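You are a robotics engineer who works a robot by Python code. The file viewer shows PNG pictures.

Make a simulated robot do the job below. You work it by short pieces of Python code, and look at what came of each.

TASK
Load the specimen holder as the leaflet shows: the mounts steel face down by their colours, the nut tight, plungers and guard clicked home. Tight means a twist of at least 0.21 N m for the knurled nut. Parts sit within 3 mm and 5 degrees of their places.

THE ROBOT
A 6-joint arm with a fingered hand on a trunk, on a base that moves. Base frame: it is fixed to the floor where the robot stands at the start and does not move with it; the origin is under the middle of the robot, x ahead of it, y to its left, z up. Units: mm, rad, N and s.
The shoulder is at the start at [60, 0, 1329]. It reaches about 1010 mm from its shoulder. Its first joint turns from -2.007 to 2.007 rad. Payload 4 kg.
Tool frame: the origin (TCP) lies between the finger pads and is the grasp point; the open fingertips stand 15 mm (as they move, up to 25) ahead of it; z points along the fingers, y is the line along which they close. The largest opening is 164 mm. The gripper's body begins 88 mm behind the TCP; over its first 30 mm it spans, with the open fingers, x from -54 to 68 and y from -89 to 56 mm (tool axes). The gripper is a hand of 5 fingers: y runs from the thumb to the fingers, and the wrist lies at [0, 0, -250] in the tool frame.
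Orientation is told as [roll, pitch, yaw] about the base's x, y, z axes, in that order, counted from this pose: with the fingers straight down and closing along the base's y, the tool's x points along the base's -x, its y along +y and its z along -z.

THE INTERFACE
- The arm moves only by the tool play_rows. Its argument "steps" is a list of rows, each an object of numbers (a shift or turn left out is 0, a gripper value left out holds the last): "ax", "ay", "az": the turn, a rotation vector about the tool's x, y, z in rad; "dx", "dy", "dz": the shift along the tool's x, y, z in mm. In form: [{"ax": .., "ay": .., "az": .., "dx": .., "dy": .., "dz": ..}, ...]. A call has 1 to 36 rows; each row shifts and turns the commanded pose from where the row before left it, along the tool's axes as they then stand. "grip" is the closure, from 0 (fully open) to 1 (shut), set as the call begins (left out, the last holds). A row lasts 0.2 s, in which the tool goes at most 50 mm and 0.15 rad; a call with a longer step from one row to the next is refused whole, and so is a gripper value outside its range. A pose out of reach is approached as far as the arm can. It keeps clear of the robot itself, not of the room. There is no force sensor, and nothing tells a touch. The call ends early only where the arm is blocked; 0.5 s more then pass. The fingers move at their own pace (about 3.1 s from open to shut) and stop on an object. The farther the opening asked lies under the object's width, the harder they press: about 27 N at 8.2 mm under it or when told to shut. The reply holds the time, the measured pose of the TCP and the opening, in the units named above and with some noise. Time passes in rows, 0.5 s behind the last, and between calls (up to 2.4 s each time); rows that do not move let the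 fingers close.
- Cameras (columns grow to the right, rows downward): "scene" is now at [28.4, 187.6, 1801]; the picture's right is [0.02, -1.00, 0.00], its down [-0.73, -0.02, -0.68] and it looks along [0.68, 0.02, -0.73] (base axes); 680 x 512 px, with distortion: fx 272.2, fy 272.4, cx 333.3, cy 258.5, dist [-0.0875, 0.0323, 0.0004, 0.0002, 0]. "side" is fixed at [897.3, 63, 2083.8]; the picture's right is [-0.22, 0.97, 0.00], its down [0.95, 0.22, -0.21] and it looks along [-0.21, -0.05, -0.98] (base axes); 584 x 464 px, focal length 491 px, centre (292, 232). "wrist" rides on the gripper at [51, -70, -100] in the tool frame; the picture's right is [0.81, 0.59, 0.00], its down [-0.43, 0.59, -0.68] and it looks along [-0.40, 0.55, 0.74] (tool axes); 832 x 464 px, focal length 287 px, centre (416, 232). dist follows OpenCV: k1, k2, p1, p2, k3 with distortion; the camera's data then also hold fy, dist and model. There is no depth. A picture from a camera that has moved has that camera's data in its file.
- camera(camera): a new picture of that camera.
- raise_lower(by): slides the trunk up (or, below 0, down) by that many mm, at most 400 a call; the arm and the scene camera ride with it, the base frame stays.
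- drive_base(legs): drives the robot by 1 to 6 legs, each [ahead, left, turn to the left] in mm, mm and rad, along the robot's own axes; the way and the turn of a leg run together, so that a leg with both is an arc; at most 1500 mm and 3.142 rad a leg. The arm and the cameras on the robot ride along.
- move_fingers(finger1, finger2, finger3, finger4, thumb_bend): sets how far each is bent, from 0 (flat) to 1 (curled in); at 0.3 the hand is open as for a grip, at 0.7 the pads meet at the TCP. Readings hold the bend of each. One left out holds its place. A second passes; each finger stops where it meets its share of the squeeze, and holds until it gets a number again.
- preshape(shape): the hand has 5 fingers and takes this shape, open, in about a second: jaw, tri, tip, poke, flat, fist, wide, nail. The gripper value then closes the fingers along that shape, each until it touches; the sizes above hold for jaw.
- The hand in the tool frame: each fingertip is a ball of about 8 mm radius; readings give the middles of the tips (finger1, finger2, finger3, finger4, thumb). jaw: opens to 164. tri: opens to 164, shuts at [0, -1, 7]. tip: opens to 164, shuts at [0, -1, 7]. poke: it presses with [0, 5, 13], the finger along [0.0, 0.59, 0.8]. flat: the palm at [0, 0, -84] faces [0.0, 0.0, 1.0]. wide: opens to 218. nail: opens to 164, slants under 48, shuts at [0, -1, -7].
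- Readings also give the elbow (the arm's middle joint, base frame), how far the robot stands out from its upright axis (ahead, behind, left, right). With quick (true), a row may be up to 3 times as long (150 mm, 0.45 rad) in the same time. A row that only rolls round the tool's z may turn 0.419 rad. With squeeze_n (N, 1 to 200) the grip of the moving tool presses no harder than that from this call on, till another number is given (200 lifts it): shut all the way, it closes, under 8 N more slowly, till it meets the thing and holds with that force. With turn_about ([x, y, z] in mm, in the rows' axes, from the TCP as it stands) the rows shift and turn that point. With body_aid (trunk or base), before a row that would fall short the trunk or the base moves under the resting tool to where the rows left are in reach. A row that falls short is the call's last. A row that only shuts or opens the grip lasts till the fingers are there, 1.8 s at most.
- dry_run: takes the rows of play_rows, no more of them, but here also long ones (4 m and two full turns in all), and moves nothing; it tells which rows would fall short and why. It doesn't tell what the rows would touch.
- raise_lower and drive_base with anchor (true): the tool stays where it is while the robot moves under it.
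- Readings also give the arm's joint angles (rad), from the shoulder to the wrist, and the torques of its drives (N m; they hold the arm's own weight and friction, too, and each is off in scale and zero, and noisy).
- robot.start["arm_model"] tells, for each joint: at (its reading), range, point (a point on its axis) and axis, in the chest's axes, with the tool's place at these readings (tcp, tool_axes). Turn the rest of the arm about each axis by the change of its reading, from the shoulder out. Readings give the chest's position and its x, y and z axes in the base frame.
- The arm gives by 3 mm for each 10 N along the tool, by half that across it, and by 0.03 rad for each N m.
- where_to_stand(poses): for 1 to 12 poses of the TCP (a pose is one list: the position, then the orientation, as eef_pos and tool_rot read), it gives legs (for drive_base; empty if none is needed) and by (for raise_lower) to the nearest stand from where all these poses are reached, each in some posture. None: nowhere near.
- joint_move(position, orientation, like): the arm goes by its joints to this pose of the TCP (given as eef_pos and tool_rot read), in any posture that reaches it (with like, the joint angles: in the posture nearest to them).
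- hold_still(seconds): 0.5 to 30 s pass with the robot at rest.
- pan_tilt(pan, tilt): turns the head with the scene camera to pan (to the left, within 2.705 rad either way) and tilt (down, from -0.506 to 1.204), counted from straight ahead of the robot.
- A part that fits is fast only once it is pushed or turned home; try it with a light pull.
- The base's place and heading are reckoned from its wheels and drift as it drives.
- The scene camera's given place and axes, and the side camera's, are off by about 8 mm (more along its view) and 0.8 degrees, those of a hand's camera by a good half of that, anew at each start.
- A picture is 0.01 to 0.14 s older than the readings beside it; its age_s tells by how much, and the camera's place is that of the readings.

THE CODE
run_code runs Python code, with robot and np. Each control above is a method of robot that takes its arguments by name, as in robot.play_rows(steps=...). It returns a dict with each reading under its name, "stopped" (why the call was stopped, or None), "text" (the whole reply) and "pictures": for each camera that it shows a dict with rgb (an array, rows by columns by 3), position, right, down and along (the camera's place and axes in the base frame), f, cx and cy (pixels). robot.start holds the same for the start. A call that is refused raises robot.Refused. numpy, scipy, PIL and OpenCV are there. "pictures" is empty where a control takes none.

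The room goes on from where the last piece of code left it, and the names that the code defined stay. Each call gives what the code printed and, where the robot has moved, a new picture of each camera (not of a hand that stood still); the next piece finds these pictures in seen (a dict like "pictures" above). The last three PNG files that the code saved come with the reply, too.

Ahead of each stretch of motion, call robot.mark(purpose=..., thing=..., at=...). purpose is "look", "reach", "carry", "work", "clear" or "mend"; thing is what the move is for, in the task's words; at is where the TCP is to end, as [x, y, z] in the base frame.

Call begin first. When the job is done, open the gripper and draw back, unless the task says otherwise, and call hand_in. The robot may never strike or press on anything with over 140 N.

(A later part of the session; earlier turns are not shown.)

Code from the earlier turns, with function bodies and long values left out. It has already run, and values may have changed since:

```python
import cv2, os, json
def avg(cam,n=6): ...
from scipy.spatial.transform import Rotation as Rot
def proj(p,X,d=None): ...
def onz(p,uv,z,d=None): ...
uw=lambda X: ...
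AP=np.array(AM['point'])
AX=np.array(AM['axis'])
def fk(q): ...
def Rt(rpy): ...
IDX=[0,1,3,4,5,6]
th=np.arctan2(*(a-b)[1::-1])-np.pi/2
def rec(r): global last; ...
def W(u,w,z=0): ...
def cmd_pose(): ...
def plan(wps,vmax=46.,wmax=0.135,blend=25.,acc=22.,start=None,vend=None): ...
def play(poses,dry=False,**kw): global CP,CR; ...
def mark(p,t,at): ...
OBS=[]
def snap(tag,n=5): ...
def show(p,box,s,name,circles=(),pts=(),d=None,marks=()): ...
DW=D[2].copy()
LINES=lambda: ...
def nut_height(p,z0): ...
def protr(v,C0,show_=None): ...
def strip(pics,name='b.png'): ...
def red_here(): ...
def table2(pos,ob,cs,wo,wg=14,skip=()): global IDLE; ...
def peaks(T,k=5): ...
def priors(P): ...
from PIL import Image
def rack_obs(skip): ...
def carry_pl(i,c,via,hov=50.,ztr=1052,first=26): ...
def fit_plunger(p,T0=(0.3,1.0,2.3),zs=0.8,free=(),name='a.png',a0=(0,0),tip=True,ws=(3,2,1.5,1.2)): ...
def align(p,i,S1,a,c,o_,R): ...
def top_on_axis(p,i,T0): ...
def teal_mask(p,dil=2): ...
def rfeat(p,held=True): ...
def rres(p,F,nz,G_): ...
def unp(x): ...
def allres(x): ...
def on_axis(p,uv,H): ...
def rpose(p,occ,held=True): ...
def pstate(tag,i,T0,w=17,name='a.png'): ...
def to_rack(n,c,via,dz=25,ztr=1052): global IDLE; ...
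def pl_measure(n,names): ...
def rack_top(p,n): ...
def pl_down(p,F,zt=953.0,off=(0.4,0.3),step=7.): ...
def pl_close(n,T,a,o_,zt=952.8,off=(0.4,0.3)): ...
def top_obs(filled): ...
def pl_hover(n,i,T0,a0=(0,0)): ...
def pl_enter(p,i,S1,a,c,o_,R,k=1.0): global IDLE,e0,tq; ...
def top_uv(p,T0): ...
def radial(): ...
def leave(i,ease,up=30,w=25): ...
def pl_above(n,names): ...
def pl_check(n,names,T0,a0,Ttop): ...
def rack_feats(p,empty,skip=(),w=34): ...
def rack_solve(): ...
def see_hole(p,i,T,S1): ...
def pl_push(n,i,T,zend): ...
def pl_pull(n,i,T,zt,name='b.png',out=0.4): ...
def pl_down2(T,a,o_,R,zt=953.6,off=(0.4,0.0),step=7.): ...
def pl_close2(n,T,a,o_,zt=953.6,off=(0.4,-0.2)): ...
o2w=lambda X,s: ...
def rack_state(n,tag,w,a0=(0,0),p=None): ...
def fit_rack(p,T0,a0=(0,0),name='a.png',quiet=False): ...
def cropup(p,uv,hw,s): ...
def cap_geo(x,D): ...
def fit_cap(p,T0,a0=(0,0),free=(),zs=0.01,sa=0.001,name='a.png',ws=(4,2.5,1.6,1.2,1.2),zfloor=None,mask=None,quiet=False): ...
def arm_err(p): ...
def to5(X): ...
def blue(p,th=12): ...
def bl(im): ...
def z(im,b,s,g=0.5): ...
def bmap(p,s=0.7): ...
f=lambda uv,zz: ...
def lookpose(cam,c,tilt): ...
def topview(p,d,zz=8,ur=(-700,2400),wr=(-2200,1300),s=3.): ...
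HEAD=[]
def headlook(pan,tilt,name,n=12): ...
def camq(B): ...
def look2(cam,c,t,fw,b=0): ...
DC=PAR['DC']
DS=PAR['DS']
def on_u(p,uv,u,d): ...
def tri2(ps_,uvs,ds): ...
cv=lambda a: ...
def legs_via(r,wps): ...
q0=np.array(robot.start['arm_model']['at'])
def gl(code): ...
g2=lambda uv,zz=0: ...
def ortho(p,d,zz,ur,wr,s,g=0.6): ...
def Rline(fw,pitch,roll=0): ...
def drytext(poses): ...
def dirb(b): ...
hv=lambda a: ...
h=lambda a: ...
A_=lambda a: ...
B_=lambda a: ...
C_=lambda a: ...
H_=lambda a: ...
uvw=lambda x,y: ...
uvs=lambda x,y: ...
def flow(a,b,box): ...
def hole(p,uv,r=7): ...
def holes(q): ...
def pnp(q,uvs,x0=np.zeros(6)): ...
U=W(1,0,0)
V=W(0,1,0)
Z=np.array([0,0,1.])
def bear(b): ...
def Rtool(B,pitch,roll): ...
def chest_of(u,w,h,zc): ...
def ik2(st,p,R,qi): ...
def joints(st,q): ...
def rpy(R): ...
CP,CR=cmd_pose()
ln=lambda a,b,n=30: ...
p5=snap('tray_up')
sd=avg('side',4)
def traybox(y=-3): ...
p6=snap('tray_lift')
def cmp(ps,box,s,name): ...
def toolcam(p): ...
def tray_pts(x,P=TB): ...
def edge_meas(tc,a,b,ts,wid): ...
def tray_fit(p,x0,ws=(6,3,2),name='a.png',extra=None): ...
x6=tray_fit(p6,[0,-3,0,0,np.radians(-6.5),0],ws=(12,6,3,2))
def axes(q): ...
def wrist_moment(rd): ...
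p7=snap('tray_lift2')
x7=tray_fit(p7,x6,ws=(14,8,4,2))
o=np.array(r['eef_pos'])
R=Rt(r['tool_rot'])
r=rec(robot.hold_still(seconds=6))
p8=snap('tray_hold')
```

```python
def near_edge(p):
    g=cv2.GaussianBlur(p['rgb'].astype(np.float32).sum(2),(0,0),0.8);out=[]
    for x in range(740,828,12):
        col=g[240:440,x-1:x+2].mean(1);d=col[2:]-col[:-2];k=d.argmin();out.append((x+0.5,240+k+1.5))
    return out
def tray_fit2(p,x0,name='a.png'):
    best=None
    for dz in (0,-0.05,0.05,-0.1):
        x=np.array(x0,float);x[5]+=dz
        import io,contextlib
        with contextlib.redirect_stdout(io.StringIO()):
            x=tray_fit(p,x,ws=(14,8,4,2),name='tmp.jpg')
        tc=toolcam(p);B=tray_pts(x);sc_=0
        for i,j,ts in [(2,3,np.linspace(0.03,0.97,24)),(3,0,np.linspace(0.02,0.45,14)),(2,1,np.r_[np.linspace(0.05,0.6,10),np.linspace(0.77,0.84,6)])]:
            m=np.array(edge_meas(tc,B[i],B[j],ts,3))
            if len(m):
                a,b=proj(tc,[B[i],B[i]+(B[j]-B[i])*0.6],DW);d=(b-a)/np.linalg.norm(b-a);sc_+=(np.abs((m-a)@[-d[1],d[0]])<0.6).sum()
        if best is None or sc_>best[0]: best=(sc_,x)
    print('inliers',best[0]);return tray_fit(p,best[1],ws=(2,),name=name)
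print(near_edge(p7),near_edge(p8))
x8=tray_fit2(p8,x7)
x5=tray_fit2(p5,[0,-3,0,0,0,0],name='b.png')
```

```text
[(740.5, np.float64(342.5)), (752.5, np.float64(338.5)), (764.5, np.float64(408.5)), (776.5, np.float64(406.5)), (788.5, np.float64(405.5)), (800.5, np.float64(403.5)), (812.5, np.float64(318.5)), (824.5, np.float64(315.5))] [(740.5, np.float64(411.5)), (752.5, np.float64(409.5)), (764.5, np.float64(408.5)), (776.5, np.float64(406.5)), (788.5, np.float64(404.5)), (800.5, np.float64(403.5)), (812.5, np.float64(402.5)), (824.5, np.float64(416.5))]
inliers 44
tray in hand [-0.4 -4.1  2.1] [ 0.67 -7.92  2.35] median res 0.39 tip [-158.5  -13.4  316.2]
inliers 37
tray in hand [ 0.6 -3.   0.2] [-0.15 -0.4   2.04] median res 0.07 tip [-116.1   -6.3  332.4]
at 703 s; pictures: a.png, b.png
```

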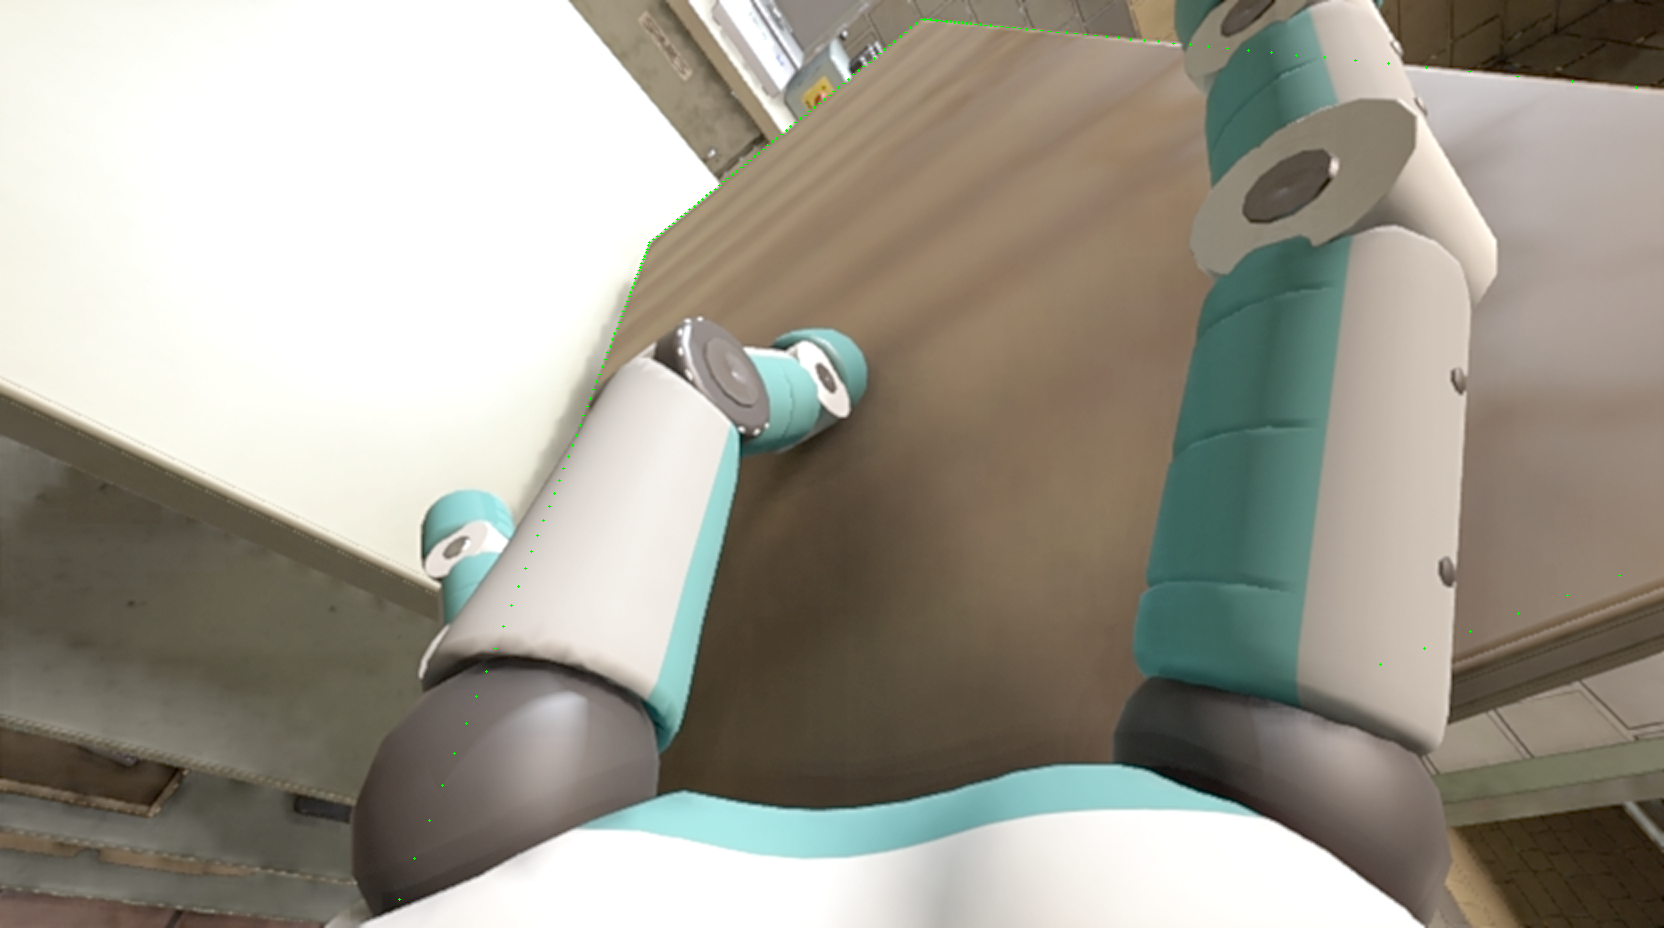

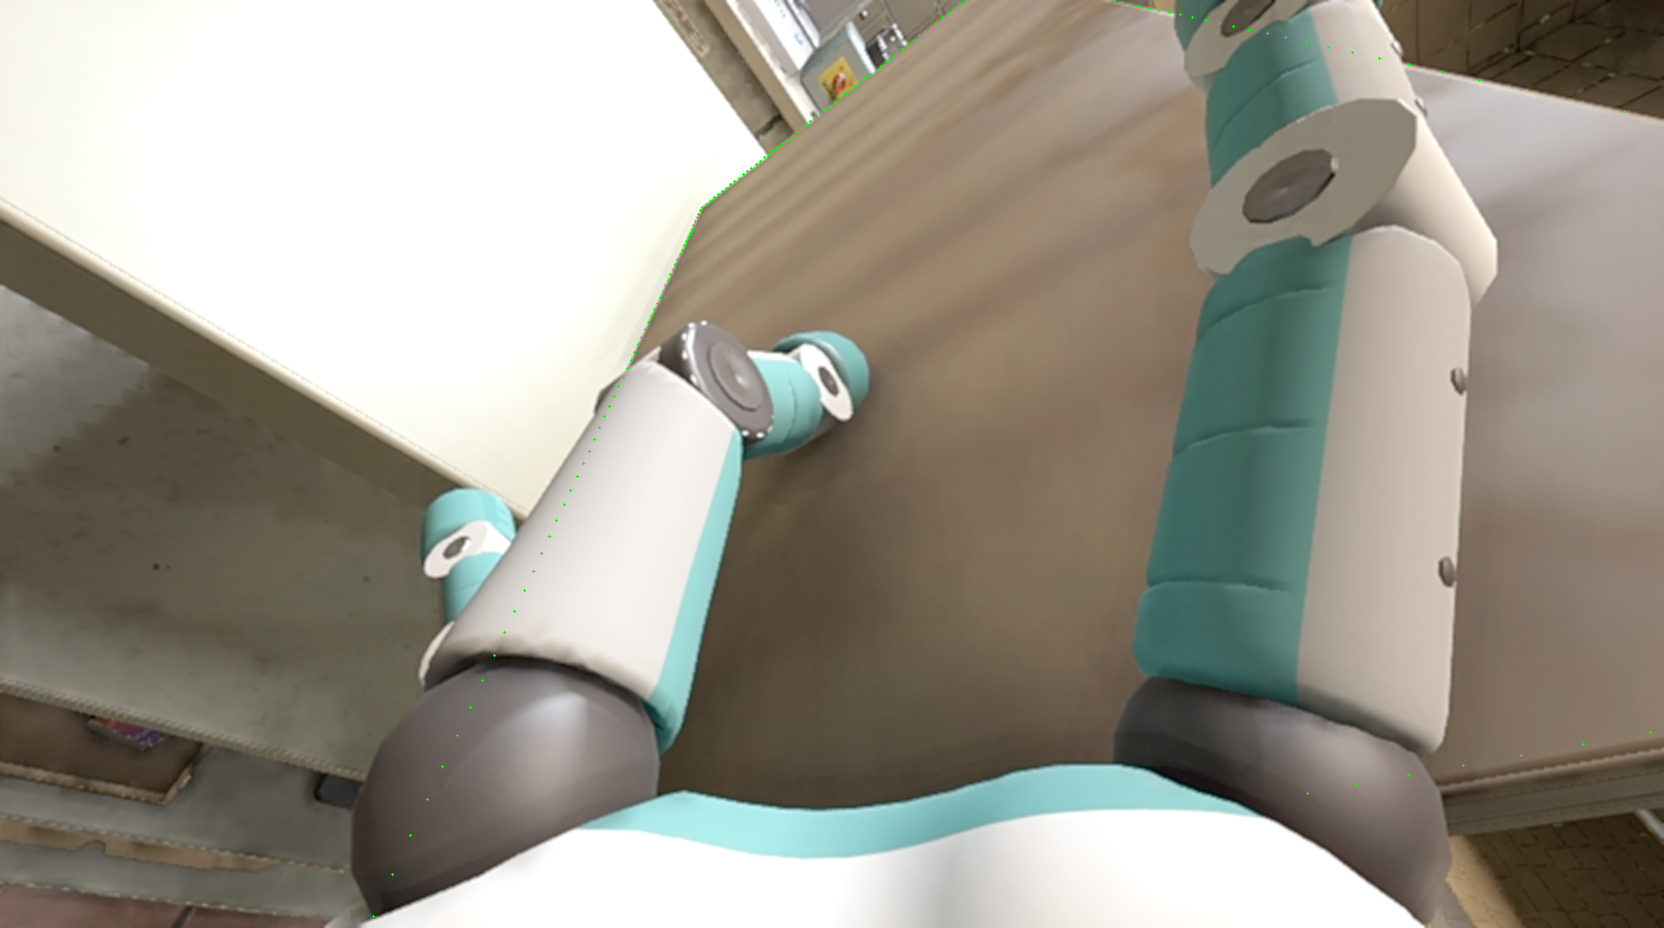

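```python
XT=x8.copy()
def box(u0,u1,w0,w1,z0,z1): return (np.array([u0,w0,z0],float),np.array([u1,w1,z1],float))
ROOM=dict(rear=box(-1125,-555,-200,930,0,1400),rearh=box(-560,-520,-200,880,150,850),left=box(-190,2000,1010,1700,0,1400),lefth=box(-150,2000,975,1015,150,850),
 basin=box(-910,-320,1045,1545,480,1000),l1=box(-378,-348,1077,1107,0,480),l2=box(-880,-850,1072,1102,0,480),l3=box(-378,-348,1480,1510,0,480),l4=box(-883,-853,1480,1510,0,480),
 pipe=box(-640,-590,1265,1315,330,480),wallu=box(-1500,-1125,-2000,2000,0,3000),wallw=box(-2000,2000,1641,2000,0,3000),
 table=box(477,1032,-812,195,0,907),leaflet=box(760,960,-650,-112,900,1230),assembly=box(520,730,-425,-215,900,1015),door=box(-1125,-50,-900,-400,0,2100))
UVZ=np.c_[U,V,Z]
def sdist(P_,b):
    d=np.maximum(b[0]-P_,P_-b[1]);return np.linalg.norm(np.maximum(d,0),axis=1)+np.minimum(d.max(1),0)
gx,gz=np.meshgrid(np.linspace(-114.5,114.5,13),np.linspace(-84,333,29))
TG=np.vstack([np.c_[gx.ravel(),np.full(gx.size,5.),gz.ravel()]]+[np.c_[np.linspace(-78,78,8),np.full(8,16.),np.full(8,z_)] for z_ in(177,195,257,275)])
HANDS=np.array([[0,0,-100,58],[0,0,-140,45],[0,0,-180,42],[0,0,-215,45],[51,-70,-105,22],[30,-45,-135,22],[95,-31,0,12],[70,-24,-40,14],[-100,-32,0,12],[-72,-24,-40,14],[0,-50,-35,14],[28,40,-35,14],[-28,40,-35,14],[0,0,0,18]],float)
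def body(st,q,tray=True):
    J,p,R=joints(st,q);parts={}
    A,_=axes(q);c,CA_=chest_of(*st);ax=CA_@A[3]
    parts['upper']=(ln(J[0],J[1],10),np.full(10,58.))
    parts['elbow']=(np.array([J[1]+ax*18,J[1]-ax*18]),np.full(2,58.))
    parts['fore']=(ln(J[1],J[3],14),np.linspace(50,38,14))
    parts['wrist']=(J[3][None],np.array([52.]))
    parts['hand']=(p+HANDS[:,:3]@R.T,HANDS[:,3])
    if tray: parts['tray']=(p+tray_pts(XT,TG)@R.T,np.full(len(TG),5.))
    return parts
def clear(st,q,tray=True,skip=()):
    out=[]
    for n,(P_,rr) in body(st,q,tray).items():
        Q=P_@UVZ
        for k,b in ROOM.items():
            if (n,k) in skip or k in skip: continue
            out.append((float((sdist(Q,b)-rr).min()),n,k))
        if n!='tray': out.append((float((Q[:,2]-rr).min()),n,'floor'))
    for k,b in ROOM.items():
        if k in skip: continue
        out.append((float(sdist(np.array([[st[0],st[1],z_] for z_ in(50,200)]),b).min()-308),'base',k)) if b[0][2]<250 else None
    return sorted(out)
def stand_now():
    x,y,h=last['robot x, y, heading'];c=uw(np.array(last['chest position']));return (c[0],c[1],np.degrees(h-th),c[2])
def arc(st,u,w,h,n=12):
    t=np.radians(h-st[2]);d=np.array([u-st[0],w-st[1]])
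    Vm=lambda t:np.eye(2) if abs(t)<1e-6 else np.array([[np.sin(t),-(1-np.cos(t))],[1-np.cos(t),np.sin(t)]])/t
    v=np.linalg.solve(Vm(t),d)
    return [(*(np.array(st[:2])+Vm(t*f)@v*f),st[2]+(h-st[2])*f,st[3]) for f in np.linspace(0,1,n+1)[1:]]
def tip_at(st,q):
    J,p,R=joints(st,q);return uw(p+R@tray_pts(XT)[3])
def fmt(c,n=3): return ' '.join('%s-%s %d'%(a,b,d) for d,a,b in c[:n])
st=stand_now();qn=np.array(last['joint angles']);print(st)
s1=arc(st,90,-70,115,8);s2=arc(s1[-1],110,-20,172,6)
for s_ in s1+s2: print(np.round(s_),tip_at(s_,qn).round(0),fmt(clear(s_,qn)))
```

```text
(np.float64(-147.6818274781876), np.float64(306.84725488865433), np.float64(41.37544762542389), np.float64(917.8))
[-148.  247.   51.  918.] [812.  44. 930.] tray-table 17 base-rearh 64 hand-table 70
[-138.  188.   60.  918.] [842. 141. 930.] tray-table 17 hand-table 70 base-rearh 73
[-119.  132.   69.  918.] [856. 242. 930.] tray-table 28 hand-table 70 base-rearh 92
[-92.  79.  78. 918.] [853. 343. 930.] tray-table 50 hand-table 70 base-rearh 120
[-56.  31.  87. 918.] [834. 443. 930.] tray-table 64 hand-table 78 base-door 123
[-13. -10.  97. 918.] [800. 539. 930.] tray-table 75 base-door 83 hand-table 111
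[ 36. -44. 106. 918.] [751. 628. 930.] base-door 58 tray-table 94 wrist-table 131
[ 90. -70. 115. 918.] [688. 708. 930.] base-door 50 base-table 79 wrist-table 131
[ 97. -63. 124. 918.] [558. 802. 930.] base-door 59 base-table 72 wrist-table 136
[102. -56. 134. 918.] [414. 874. 930.] base-table 66 base-door 68 tray-left 97
[106. -48. 144. 918.] [261. 921. 930.] tray-left 49 base-table 62 base-door 77
[109. -39. 153. 918.] [101. 942. 930.] tray-left 27 base-table 59 tray-lefth 80
[110. -29. 162. 918.] [-59. 937. 930.] tray-left 32 base-table 58 tray-lefth 82
[110. -20. 172. 918.] [-217.  905.  930.] base-table 59 tray-left 74 base-door 104
at 703 s; pictures: none, as the robot has not moved
```

```python
for uv in [(0,131),(212,79),(218,33),(300,17),(528,45),(584,170)]: print(uv,uw(onz(sd,uv,0,DS)).round(0))
def wristpose(st,ab,d,zw,B,pitch,roll=90):
    c,A=chest_of(*st);sh=c+A@np.array([59.,0,0]);R=Rtool(B,pitch,roll)
    return np.r_[(sh+bear(ab)*d)[:2],zw]+250*R[:,2],R
Pc,Rc=wristpose(st,-50,380,1110,12,0);qc,e=ik2(st,Pc,Rc,qn);print(uw(Pc),np.degrees(qc).round(0),e)
poses_c=plan([(Pc,Rc)],vmax=25,wmax=0.05,acc=8)
q=qn
for p_,R_ in poses_c:
    q,e=ik2(st,p_,R_,q);print(tip_at(st,q).round(0),fmt(clear(st,q)))
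s1=arc(st,70,-20,112,6);s2=arc(s1[-1],90,20,168,6)
for s_ in s1+s2: print(np.round(s_),tip_at(s_,qc).round(0),fmt(clear(s_,qc)))
```

```text
(0, 131) [ -371. -1396.     0.]
(212, 79) [-392. -410.    0.]
(218, 33) [-619. -332.    0.]
(300, 17) [-609.   67.    0.]
(528, 45) [-204. 1079.    0.]
(584, 170) [ 445. 1111.    0.]
[ 385.39  106.73 1110.  ] [ 91.  -5.   0. 124. -76. -66. 148.] 2.294624699619302e-13
[767. -44. 931.] tray-table 18 tray-leaflet 44 base-rearh 64
[762. -28. 932.] tray-table 19 tray-leaflet 60 base-rearh 64
[754.  -3. 934.] tray-table 22 base-rearh 64 hand-table 82
[745.  26. 937.] tray-table 24 base-rearh 64 hand-table 88
[736.  56. 940.] tray-table 27 base-rearh 64 hand-table 95
[726.  85. 942.] tray-table 30 base-rearh 64 base-rear 99
[717. 114. 945.] tray-table 32 base-rearh 64 base-rear 99
[707. 144. 948.] tray-table 35 base-rearh 64 base-rear 99
[699. 167. 950.] tray-table 37 base-rearh 64 base-rear 99
[694. 181. 951.] tray-table 38 base-rearh 64 base-rear 99
[692. 186. 951.] tray-table 39 base-rearh 64 base-rear 99
[-143.  237.   53.  918.] [704. 290. 951.] tray-table 65 base-rearh 69 base-rear 104
[-123.  170.   65.  918.] [695. 395. 951.] tray-table 83 base-rearh 88 hand-table 106
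[-91. 109.  77. 918.] [664. 495. 951.] tray-table 102 base-rearh 121 hand-table 124
[-47.  55.  88. 918.] [614. 587. 951.] tray-table 118 base-door 147 hand-table 155
[  8.  12. 100. 918.] [546. 667. 951.] base-door 107 tray-table 135 base-table 161
[ 70. -20. 112. 918.] [463. 732. 951.] base-door 90 base-table 99 wrist-table 163
[ 76. -15. 121. 918.] [342. 791. 951.] base-table 93 base-door 97 wrist-table 177
[ 81.  -9. 131. 918.] [213. 829. 951.] base-table 88 base-door 104 tray-left 142
[ 85.  -2. 140. 918.] [ 79. 846. 951.] base-table 84 base-door 111 tray-left 124
[ 88.   5. 149. 918.] [-56. 841. 951.] base-table 81 base-door 119 tray-left 129
[ 90.  12. 159. 918.] [-188.  814.  951.] base-table 79 base-door 127 tray-left 157
[ 90.  20. 168. 918.] [-314.  766.  951.] base-table 79 base-door 134 tray-rear 222
at 703 s; pictures: none, as the robot has not moved
```

```python
ROOM['door']=box(-440,-365,-1400,-400,0,2100);ROOM['rear']=box(-1125,-555,-330,930,0,1400);ROOM['rearh']=box(-560,-520,-330,880,150,850)
s1=arc(st,55,25,112,6);s2=arc(s1[-1],85,60,168,6)
print(min(clear(s_,qc)[0] for s_ in s1+s2), min([c for s_ in s1+s2 for c in clear(s_,qc) if c[1]=='tray']))
J,pe,Re=joints(s2[-1],qc)
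mark('mend','tray as a rake for the guard',pe)
r=play(poses_c)
p9=snap('tray_carry');XT=tray_fit2(p9,XT)
```

```text
(68.21681765556016, 'tray', 'table') (68.21681765556016, 'tray', 'table')
t 706.2 cmd [ 295.57  269.35 1110.  ] err [ 0.63 -0.45  0.4 ] rot err mrad [-4.5   1.65 -0.71] w 5.7
tray_carry 238 cam in cmd [ 51.4  -68.29 -99.17] rot [-2.15 -5.99 -2.56]
inliers 50
tray in hand [-0.2 -3.6  4.4] [ 0.04 -8.79  1.11] median res 0.16 tip [-163.2   -6.5  316.1]
at 706 s; pictures: scene, wrist, side, a.png
```

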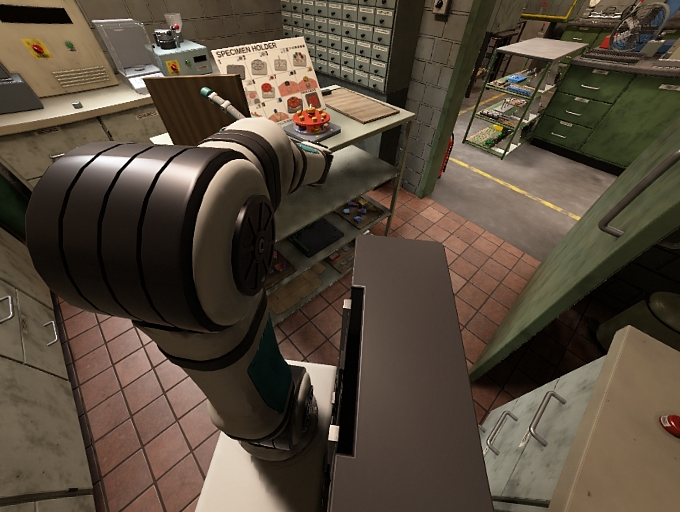

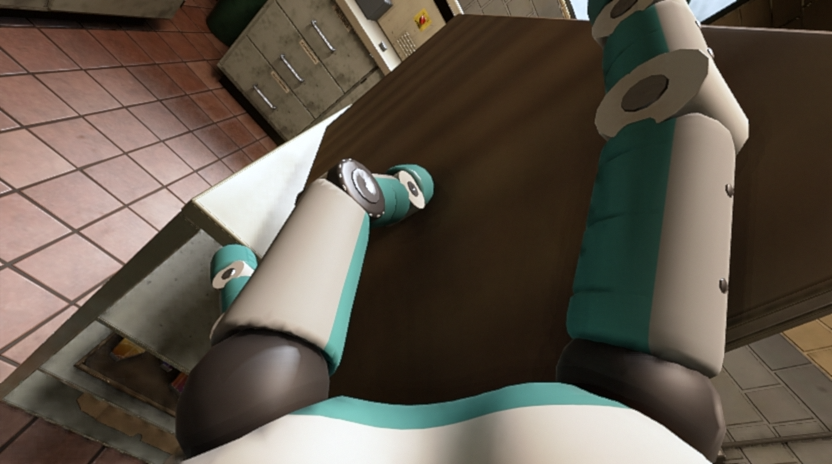

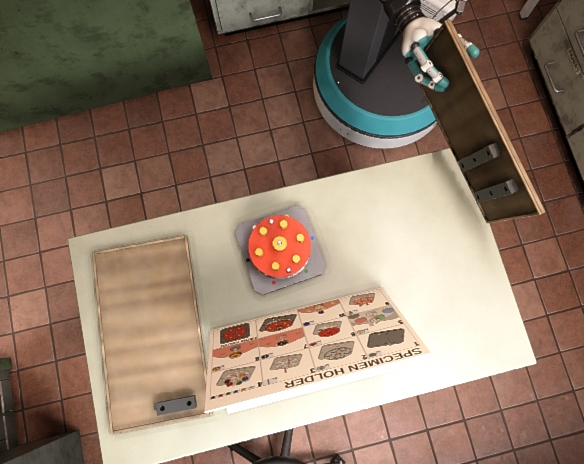

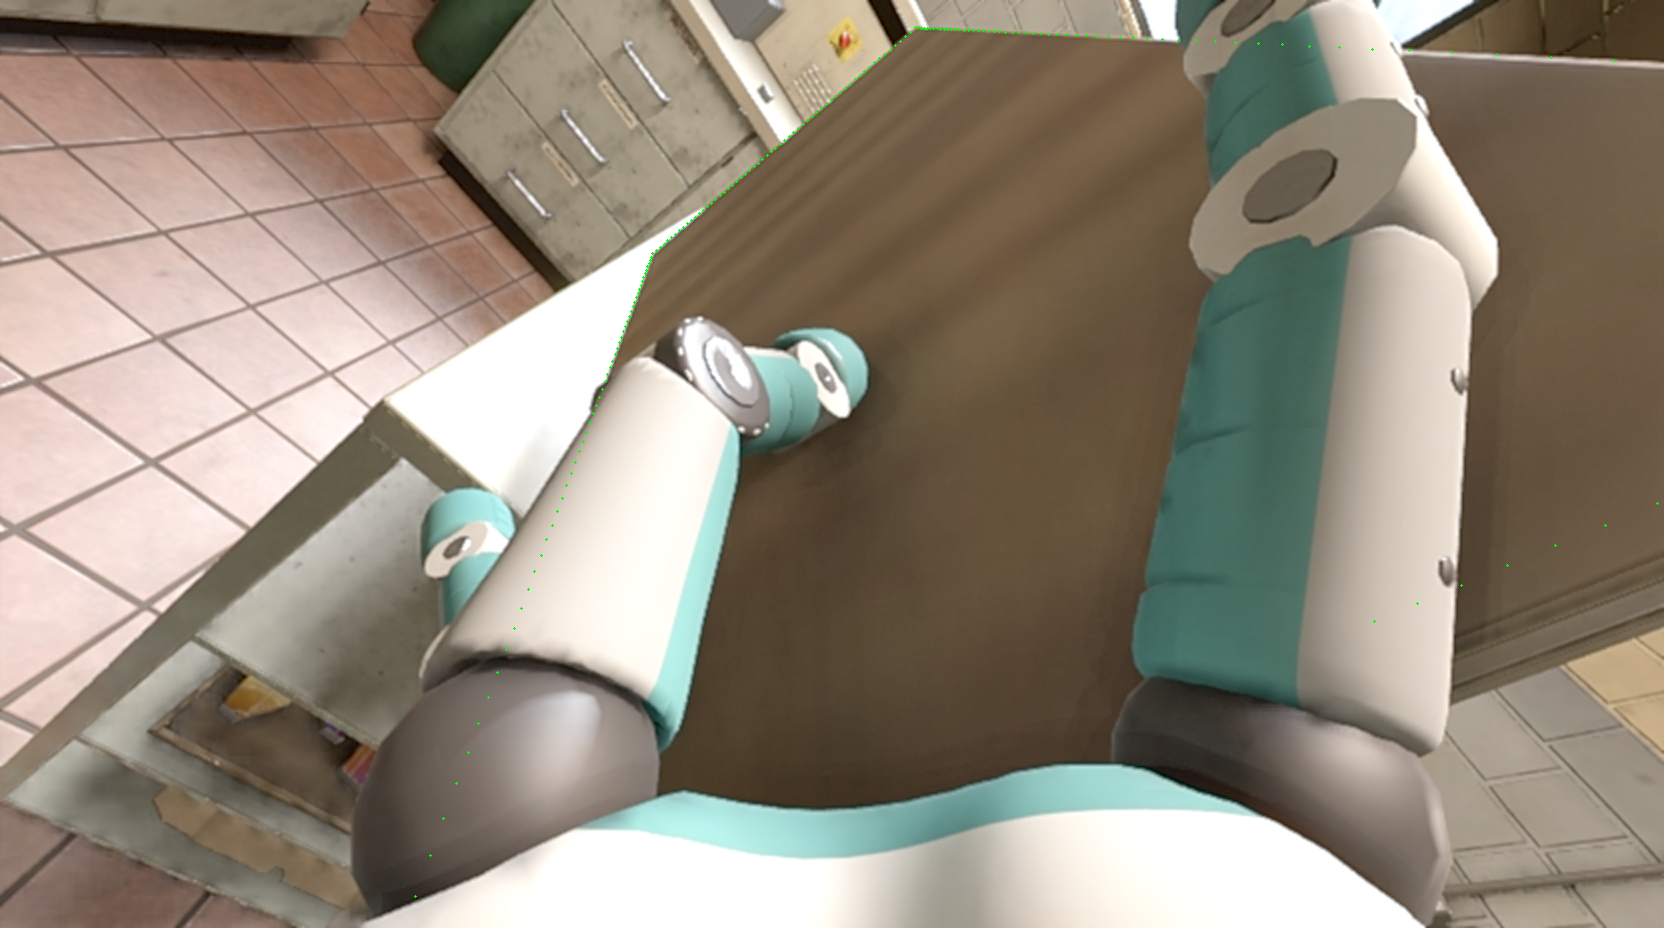

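```python
ims=[]
for q in (p5,p6,p7,p8,p9):
    a=np.clip((q['rgb'][260:420,716:832]/255.)**0.5*255*1.4,0,255).astype(np.uint8);ims.append(cv2.resize(a,None,fx=3,fy=3,interpolation=cv2.INTER_CUBIC))
Image.fromarray(np.hstack(ims)).save('a.png')
```

```text
at 706 s; pictures: a.png
```

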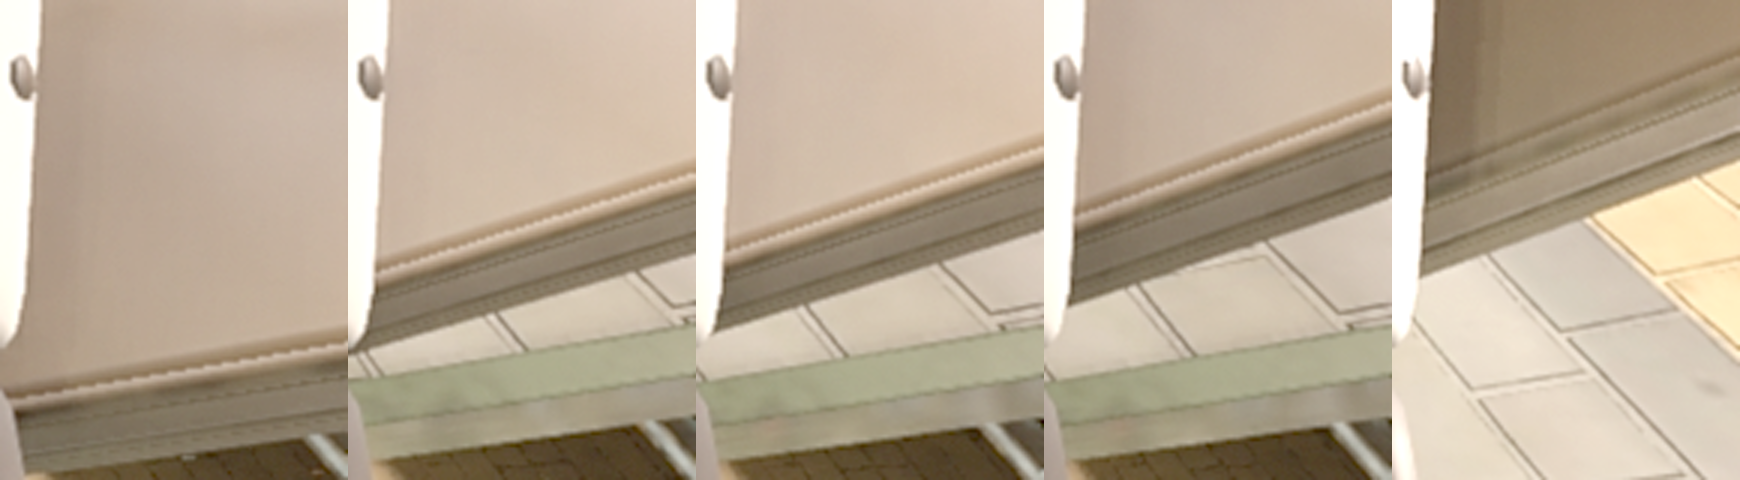

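```python
NE={0:((30,402),(345,342)),1:((30,272),(345,174)),2:((30,251),(345,146)),3:((32,219),(345,98)),4:((40,178),(345,58))}
xs=[x5,x6,x7,x8,XT];out=[]
for k,q in enumerate((p5,p6,p7,p8,p9)):
    a,b=[np.array([716+(x+.5)/3,260+(y+.5)/3]) for x,y in NE[k]]
    x=tray_fit(q,xs[k],ws=(3,2),extra=list(ln(a,b,12)),name='tmp.jpg');out.append(x)
    B=tray_pts(x);e=B[1]-B[0];print(q['read']['time_s'],'end z at x=-45,0:',[round(B[0][2]+e[2]*(xx-B[0][0])/e[0],2) for xx in(-45,0)],'y at -45',round(B[0][1]+e[1]*(-45-B[0][0])/e[0],2))
```

```text
tray in hand [ 0.6 -2.9 -1. ] [-0.11 -0.43  1.99] median res 0.15 tip [-116.3   -6.4  331.1]
694.2 end z at x=-45,0: [np.float64(-85.35), np.float64(-85.01)] y at -45 -4.72
tray in hand [-0.8 -3.9 -0.3] [ 1.64 -7.    5.5 ] median res 0.1 tip [-153.1  -25.8  316.1]
696.0 end z at x=-45,0: [np.float64(-90.41), np.float64(-84.81)] y at -45 -5.96
tray in hand [-0.3 -3.6  0.2] [ 1.58 -7.64  5.22] median res 0.16 tip [-156.2  -24.7  314.8]
697.5 end z at x=-45,0: [np.float64(-90.64), np.float64(-84.53)] y at -45 -5.66
tray in hand [ 0.2 -3.7  0.3] [ 0.79 -8.06  2.3 ] median res 0.47 tip [-158.7  -13.6  314. ]
703.5 end z at x=-45,0: [np.float64(-90.98), np.float64(-84.59)] y at -45 -4.5
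tray in hand [ 0.5 -3.3  0.7] [ 0.18 -8.85  1.06] median res 0.41 tip [-162.8   -6.9  312.2]
706.2 end z at x=-45,0: [np.float64(-91.45), np.float64(-84.44)] y at -45 -3.97
at 706 s; pictures: none, as the robot has not moved
```

```python
XT=out[-1]
legs=legs_via(last,[(55,25,th+np.radians(112)),(85,60,th+np.radians(168))]);print(legs)
r=rec(robot.drive_base(legs=legs));STAND=9
CP,CR=cmd_pose();st=stand_now();print(np.round(st,1),r['grip_width'])
p10=snap('tray_turned');XT=tray_fit2(p10,XT)
```

```text
[[-239.35562759775024, -277.99220547567074, 1.2326309716835329], [-0.5035728497190618, -47.98236598533023, 0.9773843811168246]]
[  80.8   69.7 -192.9  918.4] 5.8
tray_turned 239 cam in cmd [ 52.46 -70.84 -99.88] rot [-0.7  -2.09  0.81]
inliers 49
tray in hand [-0.3 -3.2  3.5] [ -0.17 -10.03   1.1 ] median res 0.07 tip [-169.8   -5.   311.6]
at 713 s; pictures: scene, wrist, side, a.png
```

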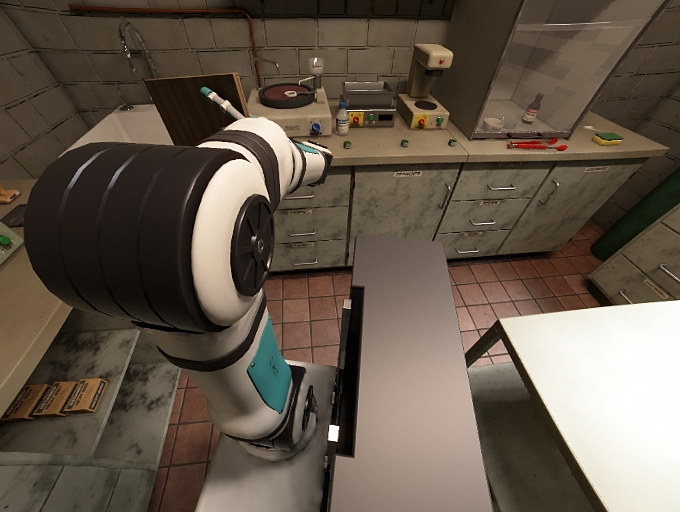

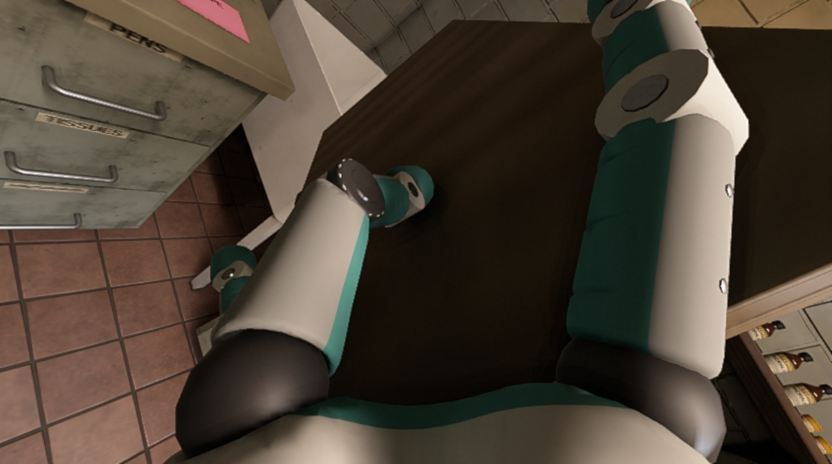

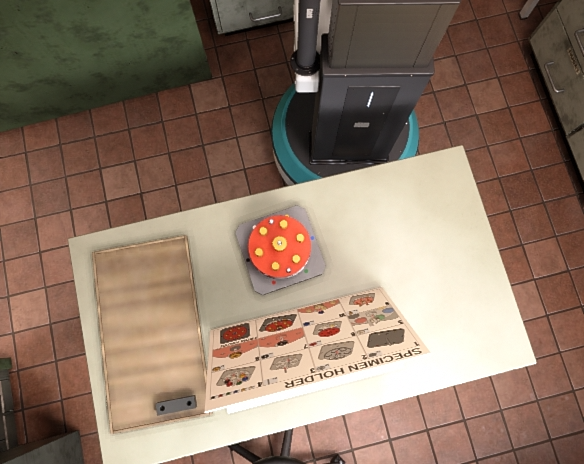

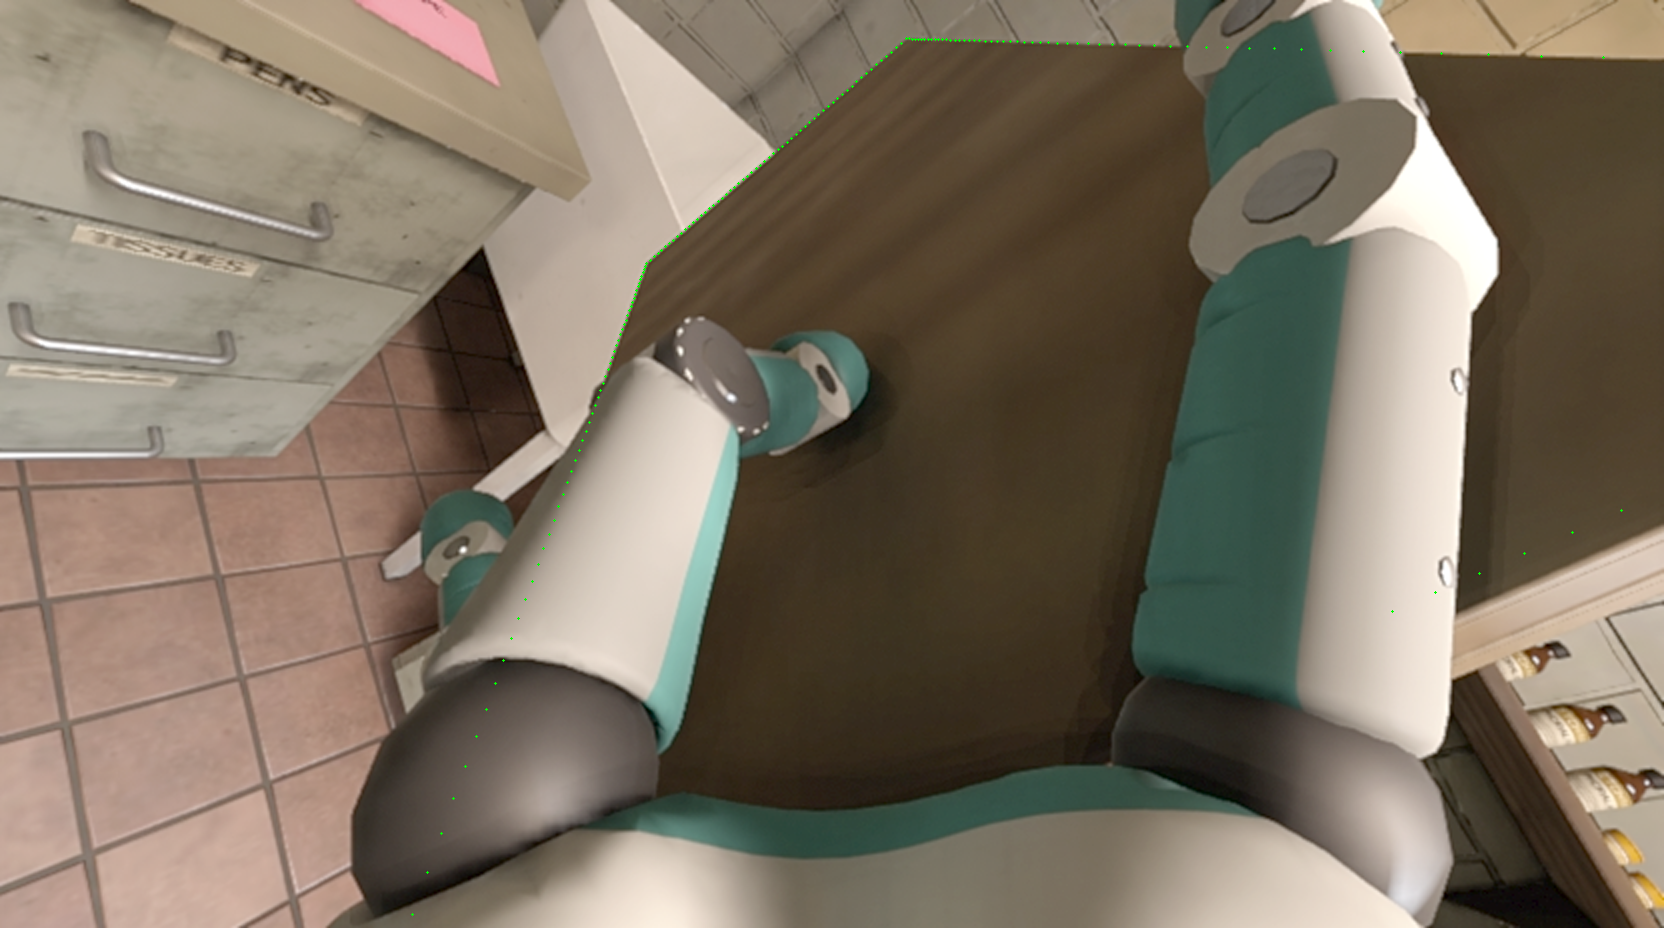

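```python
st=stand_now();st=(st[0],st[1],st[2]%360,st[3]);qn=np.array(last['joint angles']);print(last['trunk travel left (down, up)'])
stl=(*st[:3],472.)
print(min(clear((*st[:3],zc),qn)[0] for zc in np.linspace(st[3],472,6)))
P1,R1=wristpose(stl,86,490,265,138,3);J,p0_,R0_=joints(stl,qn)
def simul(st,poses,q,pr=True,**kw):
    worst=(1e9,);qs=[]
    for k,(p_,R_) in enumerate(poses):
        q,e=ik2(st,p_,R_,q);c=clear(st,q,**kw);qs.append(q)
        if c[0][0]<worst[0]: worst=c[0]
        if pr and (k%pr==0 or k==len(poses)-1) or e>0.5: print(k,tip_at(st,q).round(0),np.degrees(q[IDX]).round(0),'UNREACH %.1f'%e if e>0.5 else '',fmt(c))
    print('worst',worst);return q
q1=simul(stl,plan([(P1,R1)],vmax=40,acc=10,start=(p0_,R0_)),qn,pr=2)
```

```text
[-446.0, 544.0]
(88.18170576959477, 'base', 'table')
0 [-303.  828.  490.] [ 91.  -4. 124. -75. -66. 146.]  base-table 88 tray-basin 179 tray-lefth 188
2 [-308.  839.  448.] [ 90.   0. 125. -72. -66. 140.]  base-table 88 tray-basin 167 tray-rearh 182
4 [-318.  858.  373.] [ 88.  10. 126. -67. -68. 130.]  base-table 88 tray-basin 146 tray-rearh 171
6 [-327.  878.  297.] [ 86.  21. 124. -63. -70. 121.]  base-table 88 tray-basin 125 tray-l1 161
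8 [-337.  898.  220.] [ 84.  33. 119. -59. -73. 114.]  base-table 88 tray-basin 109 tray-l1 135
10 [-346.  918.  143.] [ 83.  45. 112. -56. -74. 109.]  base-table 88 tray-l1 114 tray-basin 138
12 [-354.  932.   85.] [ 81.  54. 106. -55. -75. 106.]  base-table 88 tray-l1 98 tray-lefth 144
14 [-356.  937.   66.] [ 81.  57. 103. -55. -75. 106.]  base-table 88 tray-l1 93 hand-floor 140
worst (88.18170576959477, 'base', 'table')
at 713 s; pictures: none, as the robot has not moved
```

```python
mark('mend','guard under the sink',P1)
r=rec(robot.raise_lower(by=-400.));r=rec(robot.raise_lower(by=float(r['trunk travel left (down, up)'][0])+1))
CP,CR=cmd_pose();st=stand_now();st=(st[0],st[1],st[2]%360,st[3]);print(np.round(st,1),uw(CP))
r=play(plan([(P1,R1)],vmax=42,acc=11))
p11=snap('tray_low');XT=tray_fit2(p11,XT)
r=rec(robot.pan_tilt(pan=-0.85,tilt=0.45))
hq=avg('scene',5);HEAD.append(hq)
```

```text
[ 82.6  69.4 167.1 471.9] [-67.79 619.44 665.5 ]
t 723.7 cmd [-448.04  601.16  251.92] err [2.14 0.14 1.28] rot err mrad [ 0.32 -2.6   0.2 ] w 5.8
tray_low 240 cam in cmd [  52.7   -69.92 -102.35] rot [-0.46 -1.52 -1.68]
inliers 46
tray in hand [-1.1 -3.   5.1] [ -0.37 -10.94   1.07] median res 0.05 tip [-175.4   -3.7  310.5]
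at 725 s; pictures: scene, wrist, side, a.png
```

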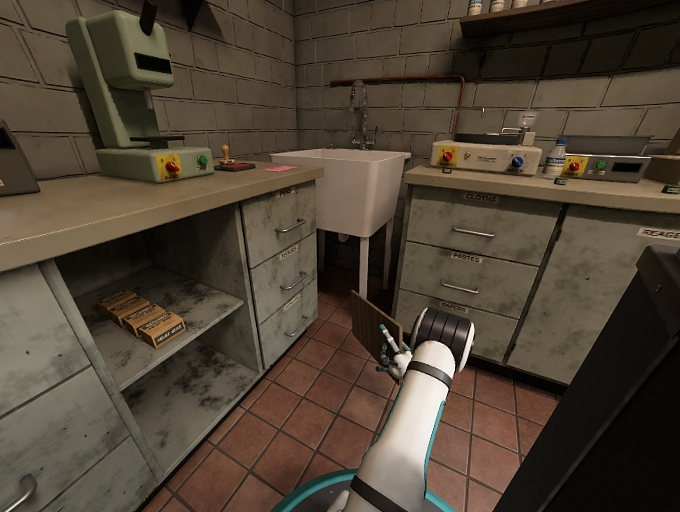

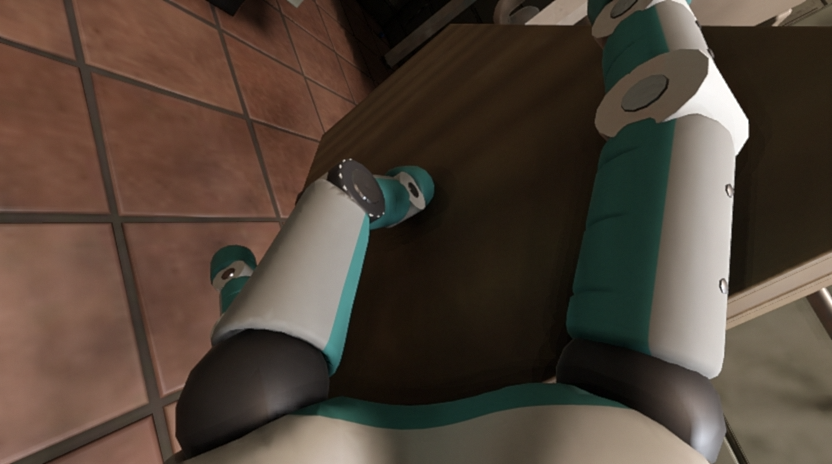

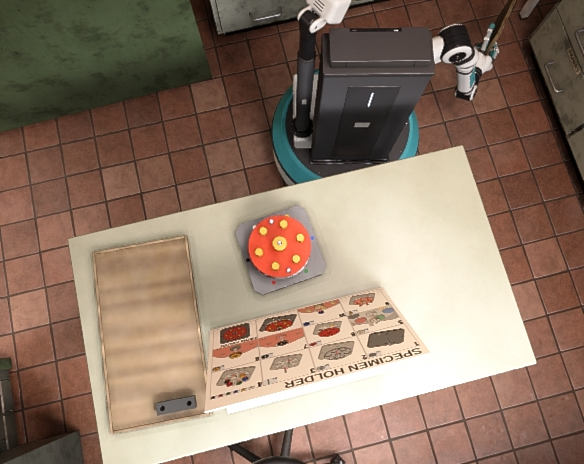

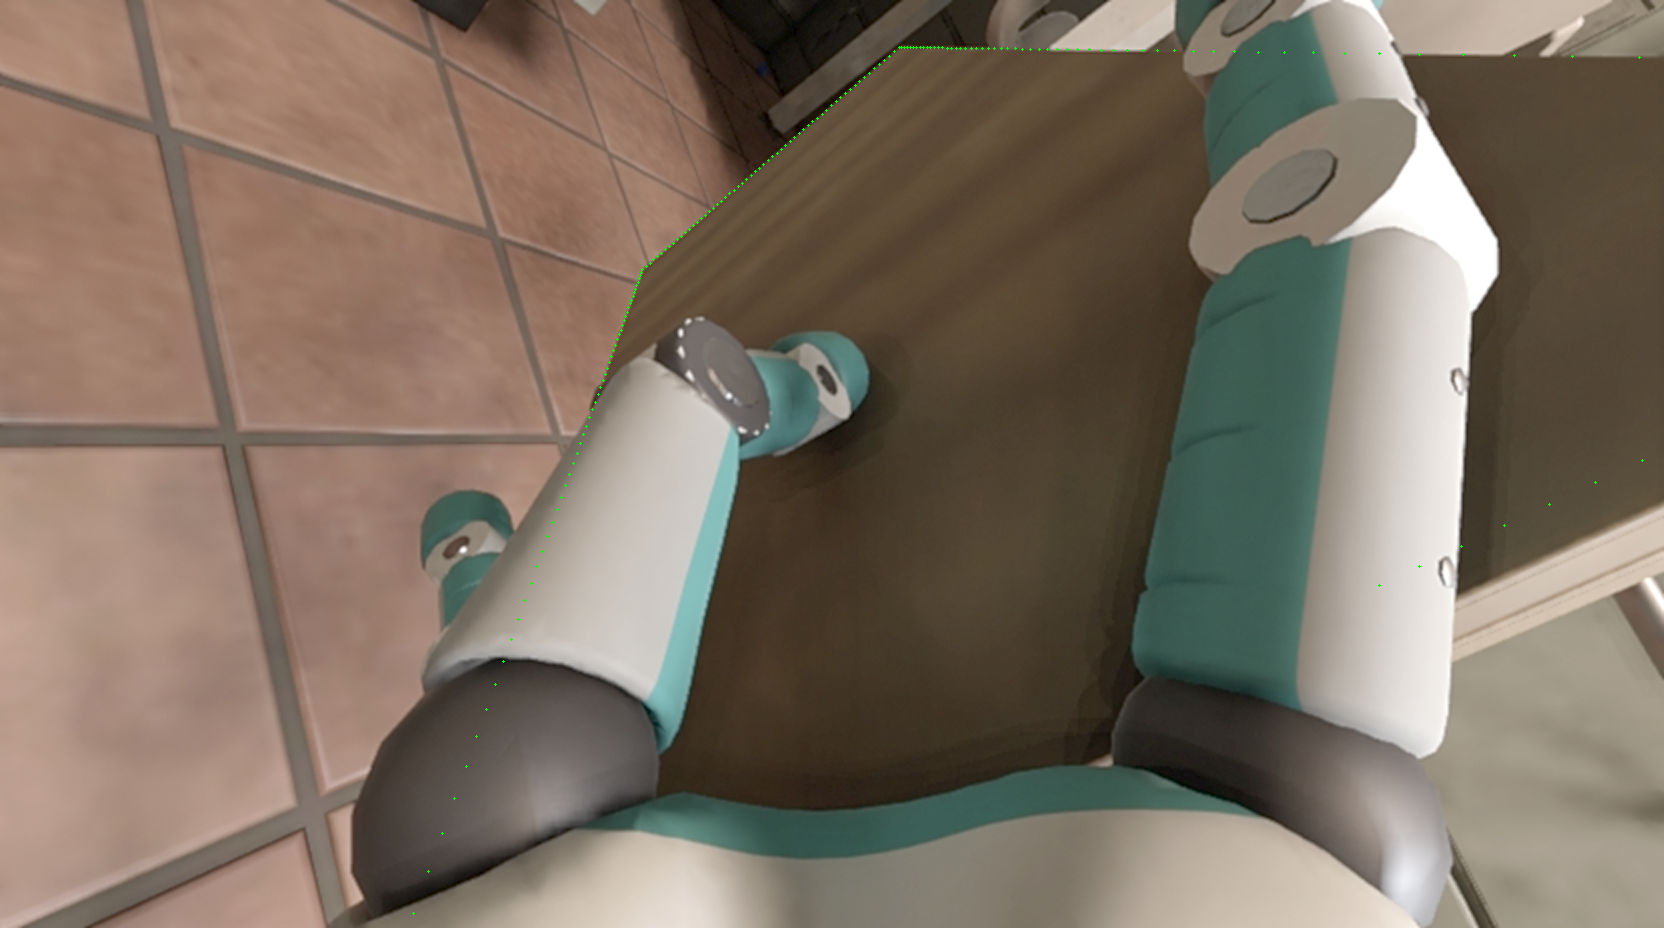

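```python
def bright(p,g=0.5,k=1.2):
    q=dict(p);q['rgb']=np.clip((p['rgb']/255.)**g*255*k,0,255).astype(np.uint8);return q
def boxedges(b,n=25,vert_only=False):
    lo,hi=b;out=[]
    for i in range(3):
        if vert_only and i!=2: continue
        for s in (0,1):
            for t in (0,1):
                a=lo.copy();c=lo.copy();c[i]=hi[i];j,k=[m for m in range(3) if m!=i]
                a[j]=c[j]=(lo,hi)[s][j];a[k]=c[k]=(lo,hi)[t][k];out.append(ln(a,c,n))
    return np.vstack(out)@UVZ.T
def vis(p,X,d):
    X=X[((X-p['position'])@p['along'])>0.45*np.linalg.norm(X-p['position'],axis=1)];return proj(p,X,d)
def overlay(p,d,bx,s,name,keys=('l1','l2','l3','l4','basin','pipe'),g=0.5,marks=()):
    X=[boxedges(ROOM[k],12 if k[0]=='l' and len(k)==2 else 25,k[0]=='l' and len(k)==2) for k in keys]
    rw=ROOM['wallu'][1][0];fw=ROOM['wallw'][0][1];rb=ROOM['rear'][1];lb=ROOM['left'][0]
    X+=[ln(W(rw,900,0),W(rw,fw,0),30),ln(W(rw,fw,0),W(-200,fw,0),30),ln(W(rw,fw,0),W(rw,fw,500),30),ln(W(rb[0],rb[1],100),W(rb[0],rb[1],850),30),ln(W(lb[0],lb[1],100),W(lb[0],lb[1],850),30)]
    show(bright(p,g),bx,s,name,pts=[vis(p,np.vstack(X),d)],d=d,marks=marks)
overlay(hq,DC,(270,140,430,350),6,'a.png',g=0.6)
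overlay(p11,DW,(200,0,620,150),4,'b.png',marks=[W(-1025,1556,8)])
show(bright(hq,0.6),(310,210,400,290),12,'c.png')
```

```text
at 725 s; pictures: a.png, b.png, c.png
```

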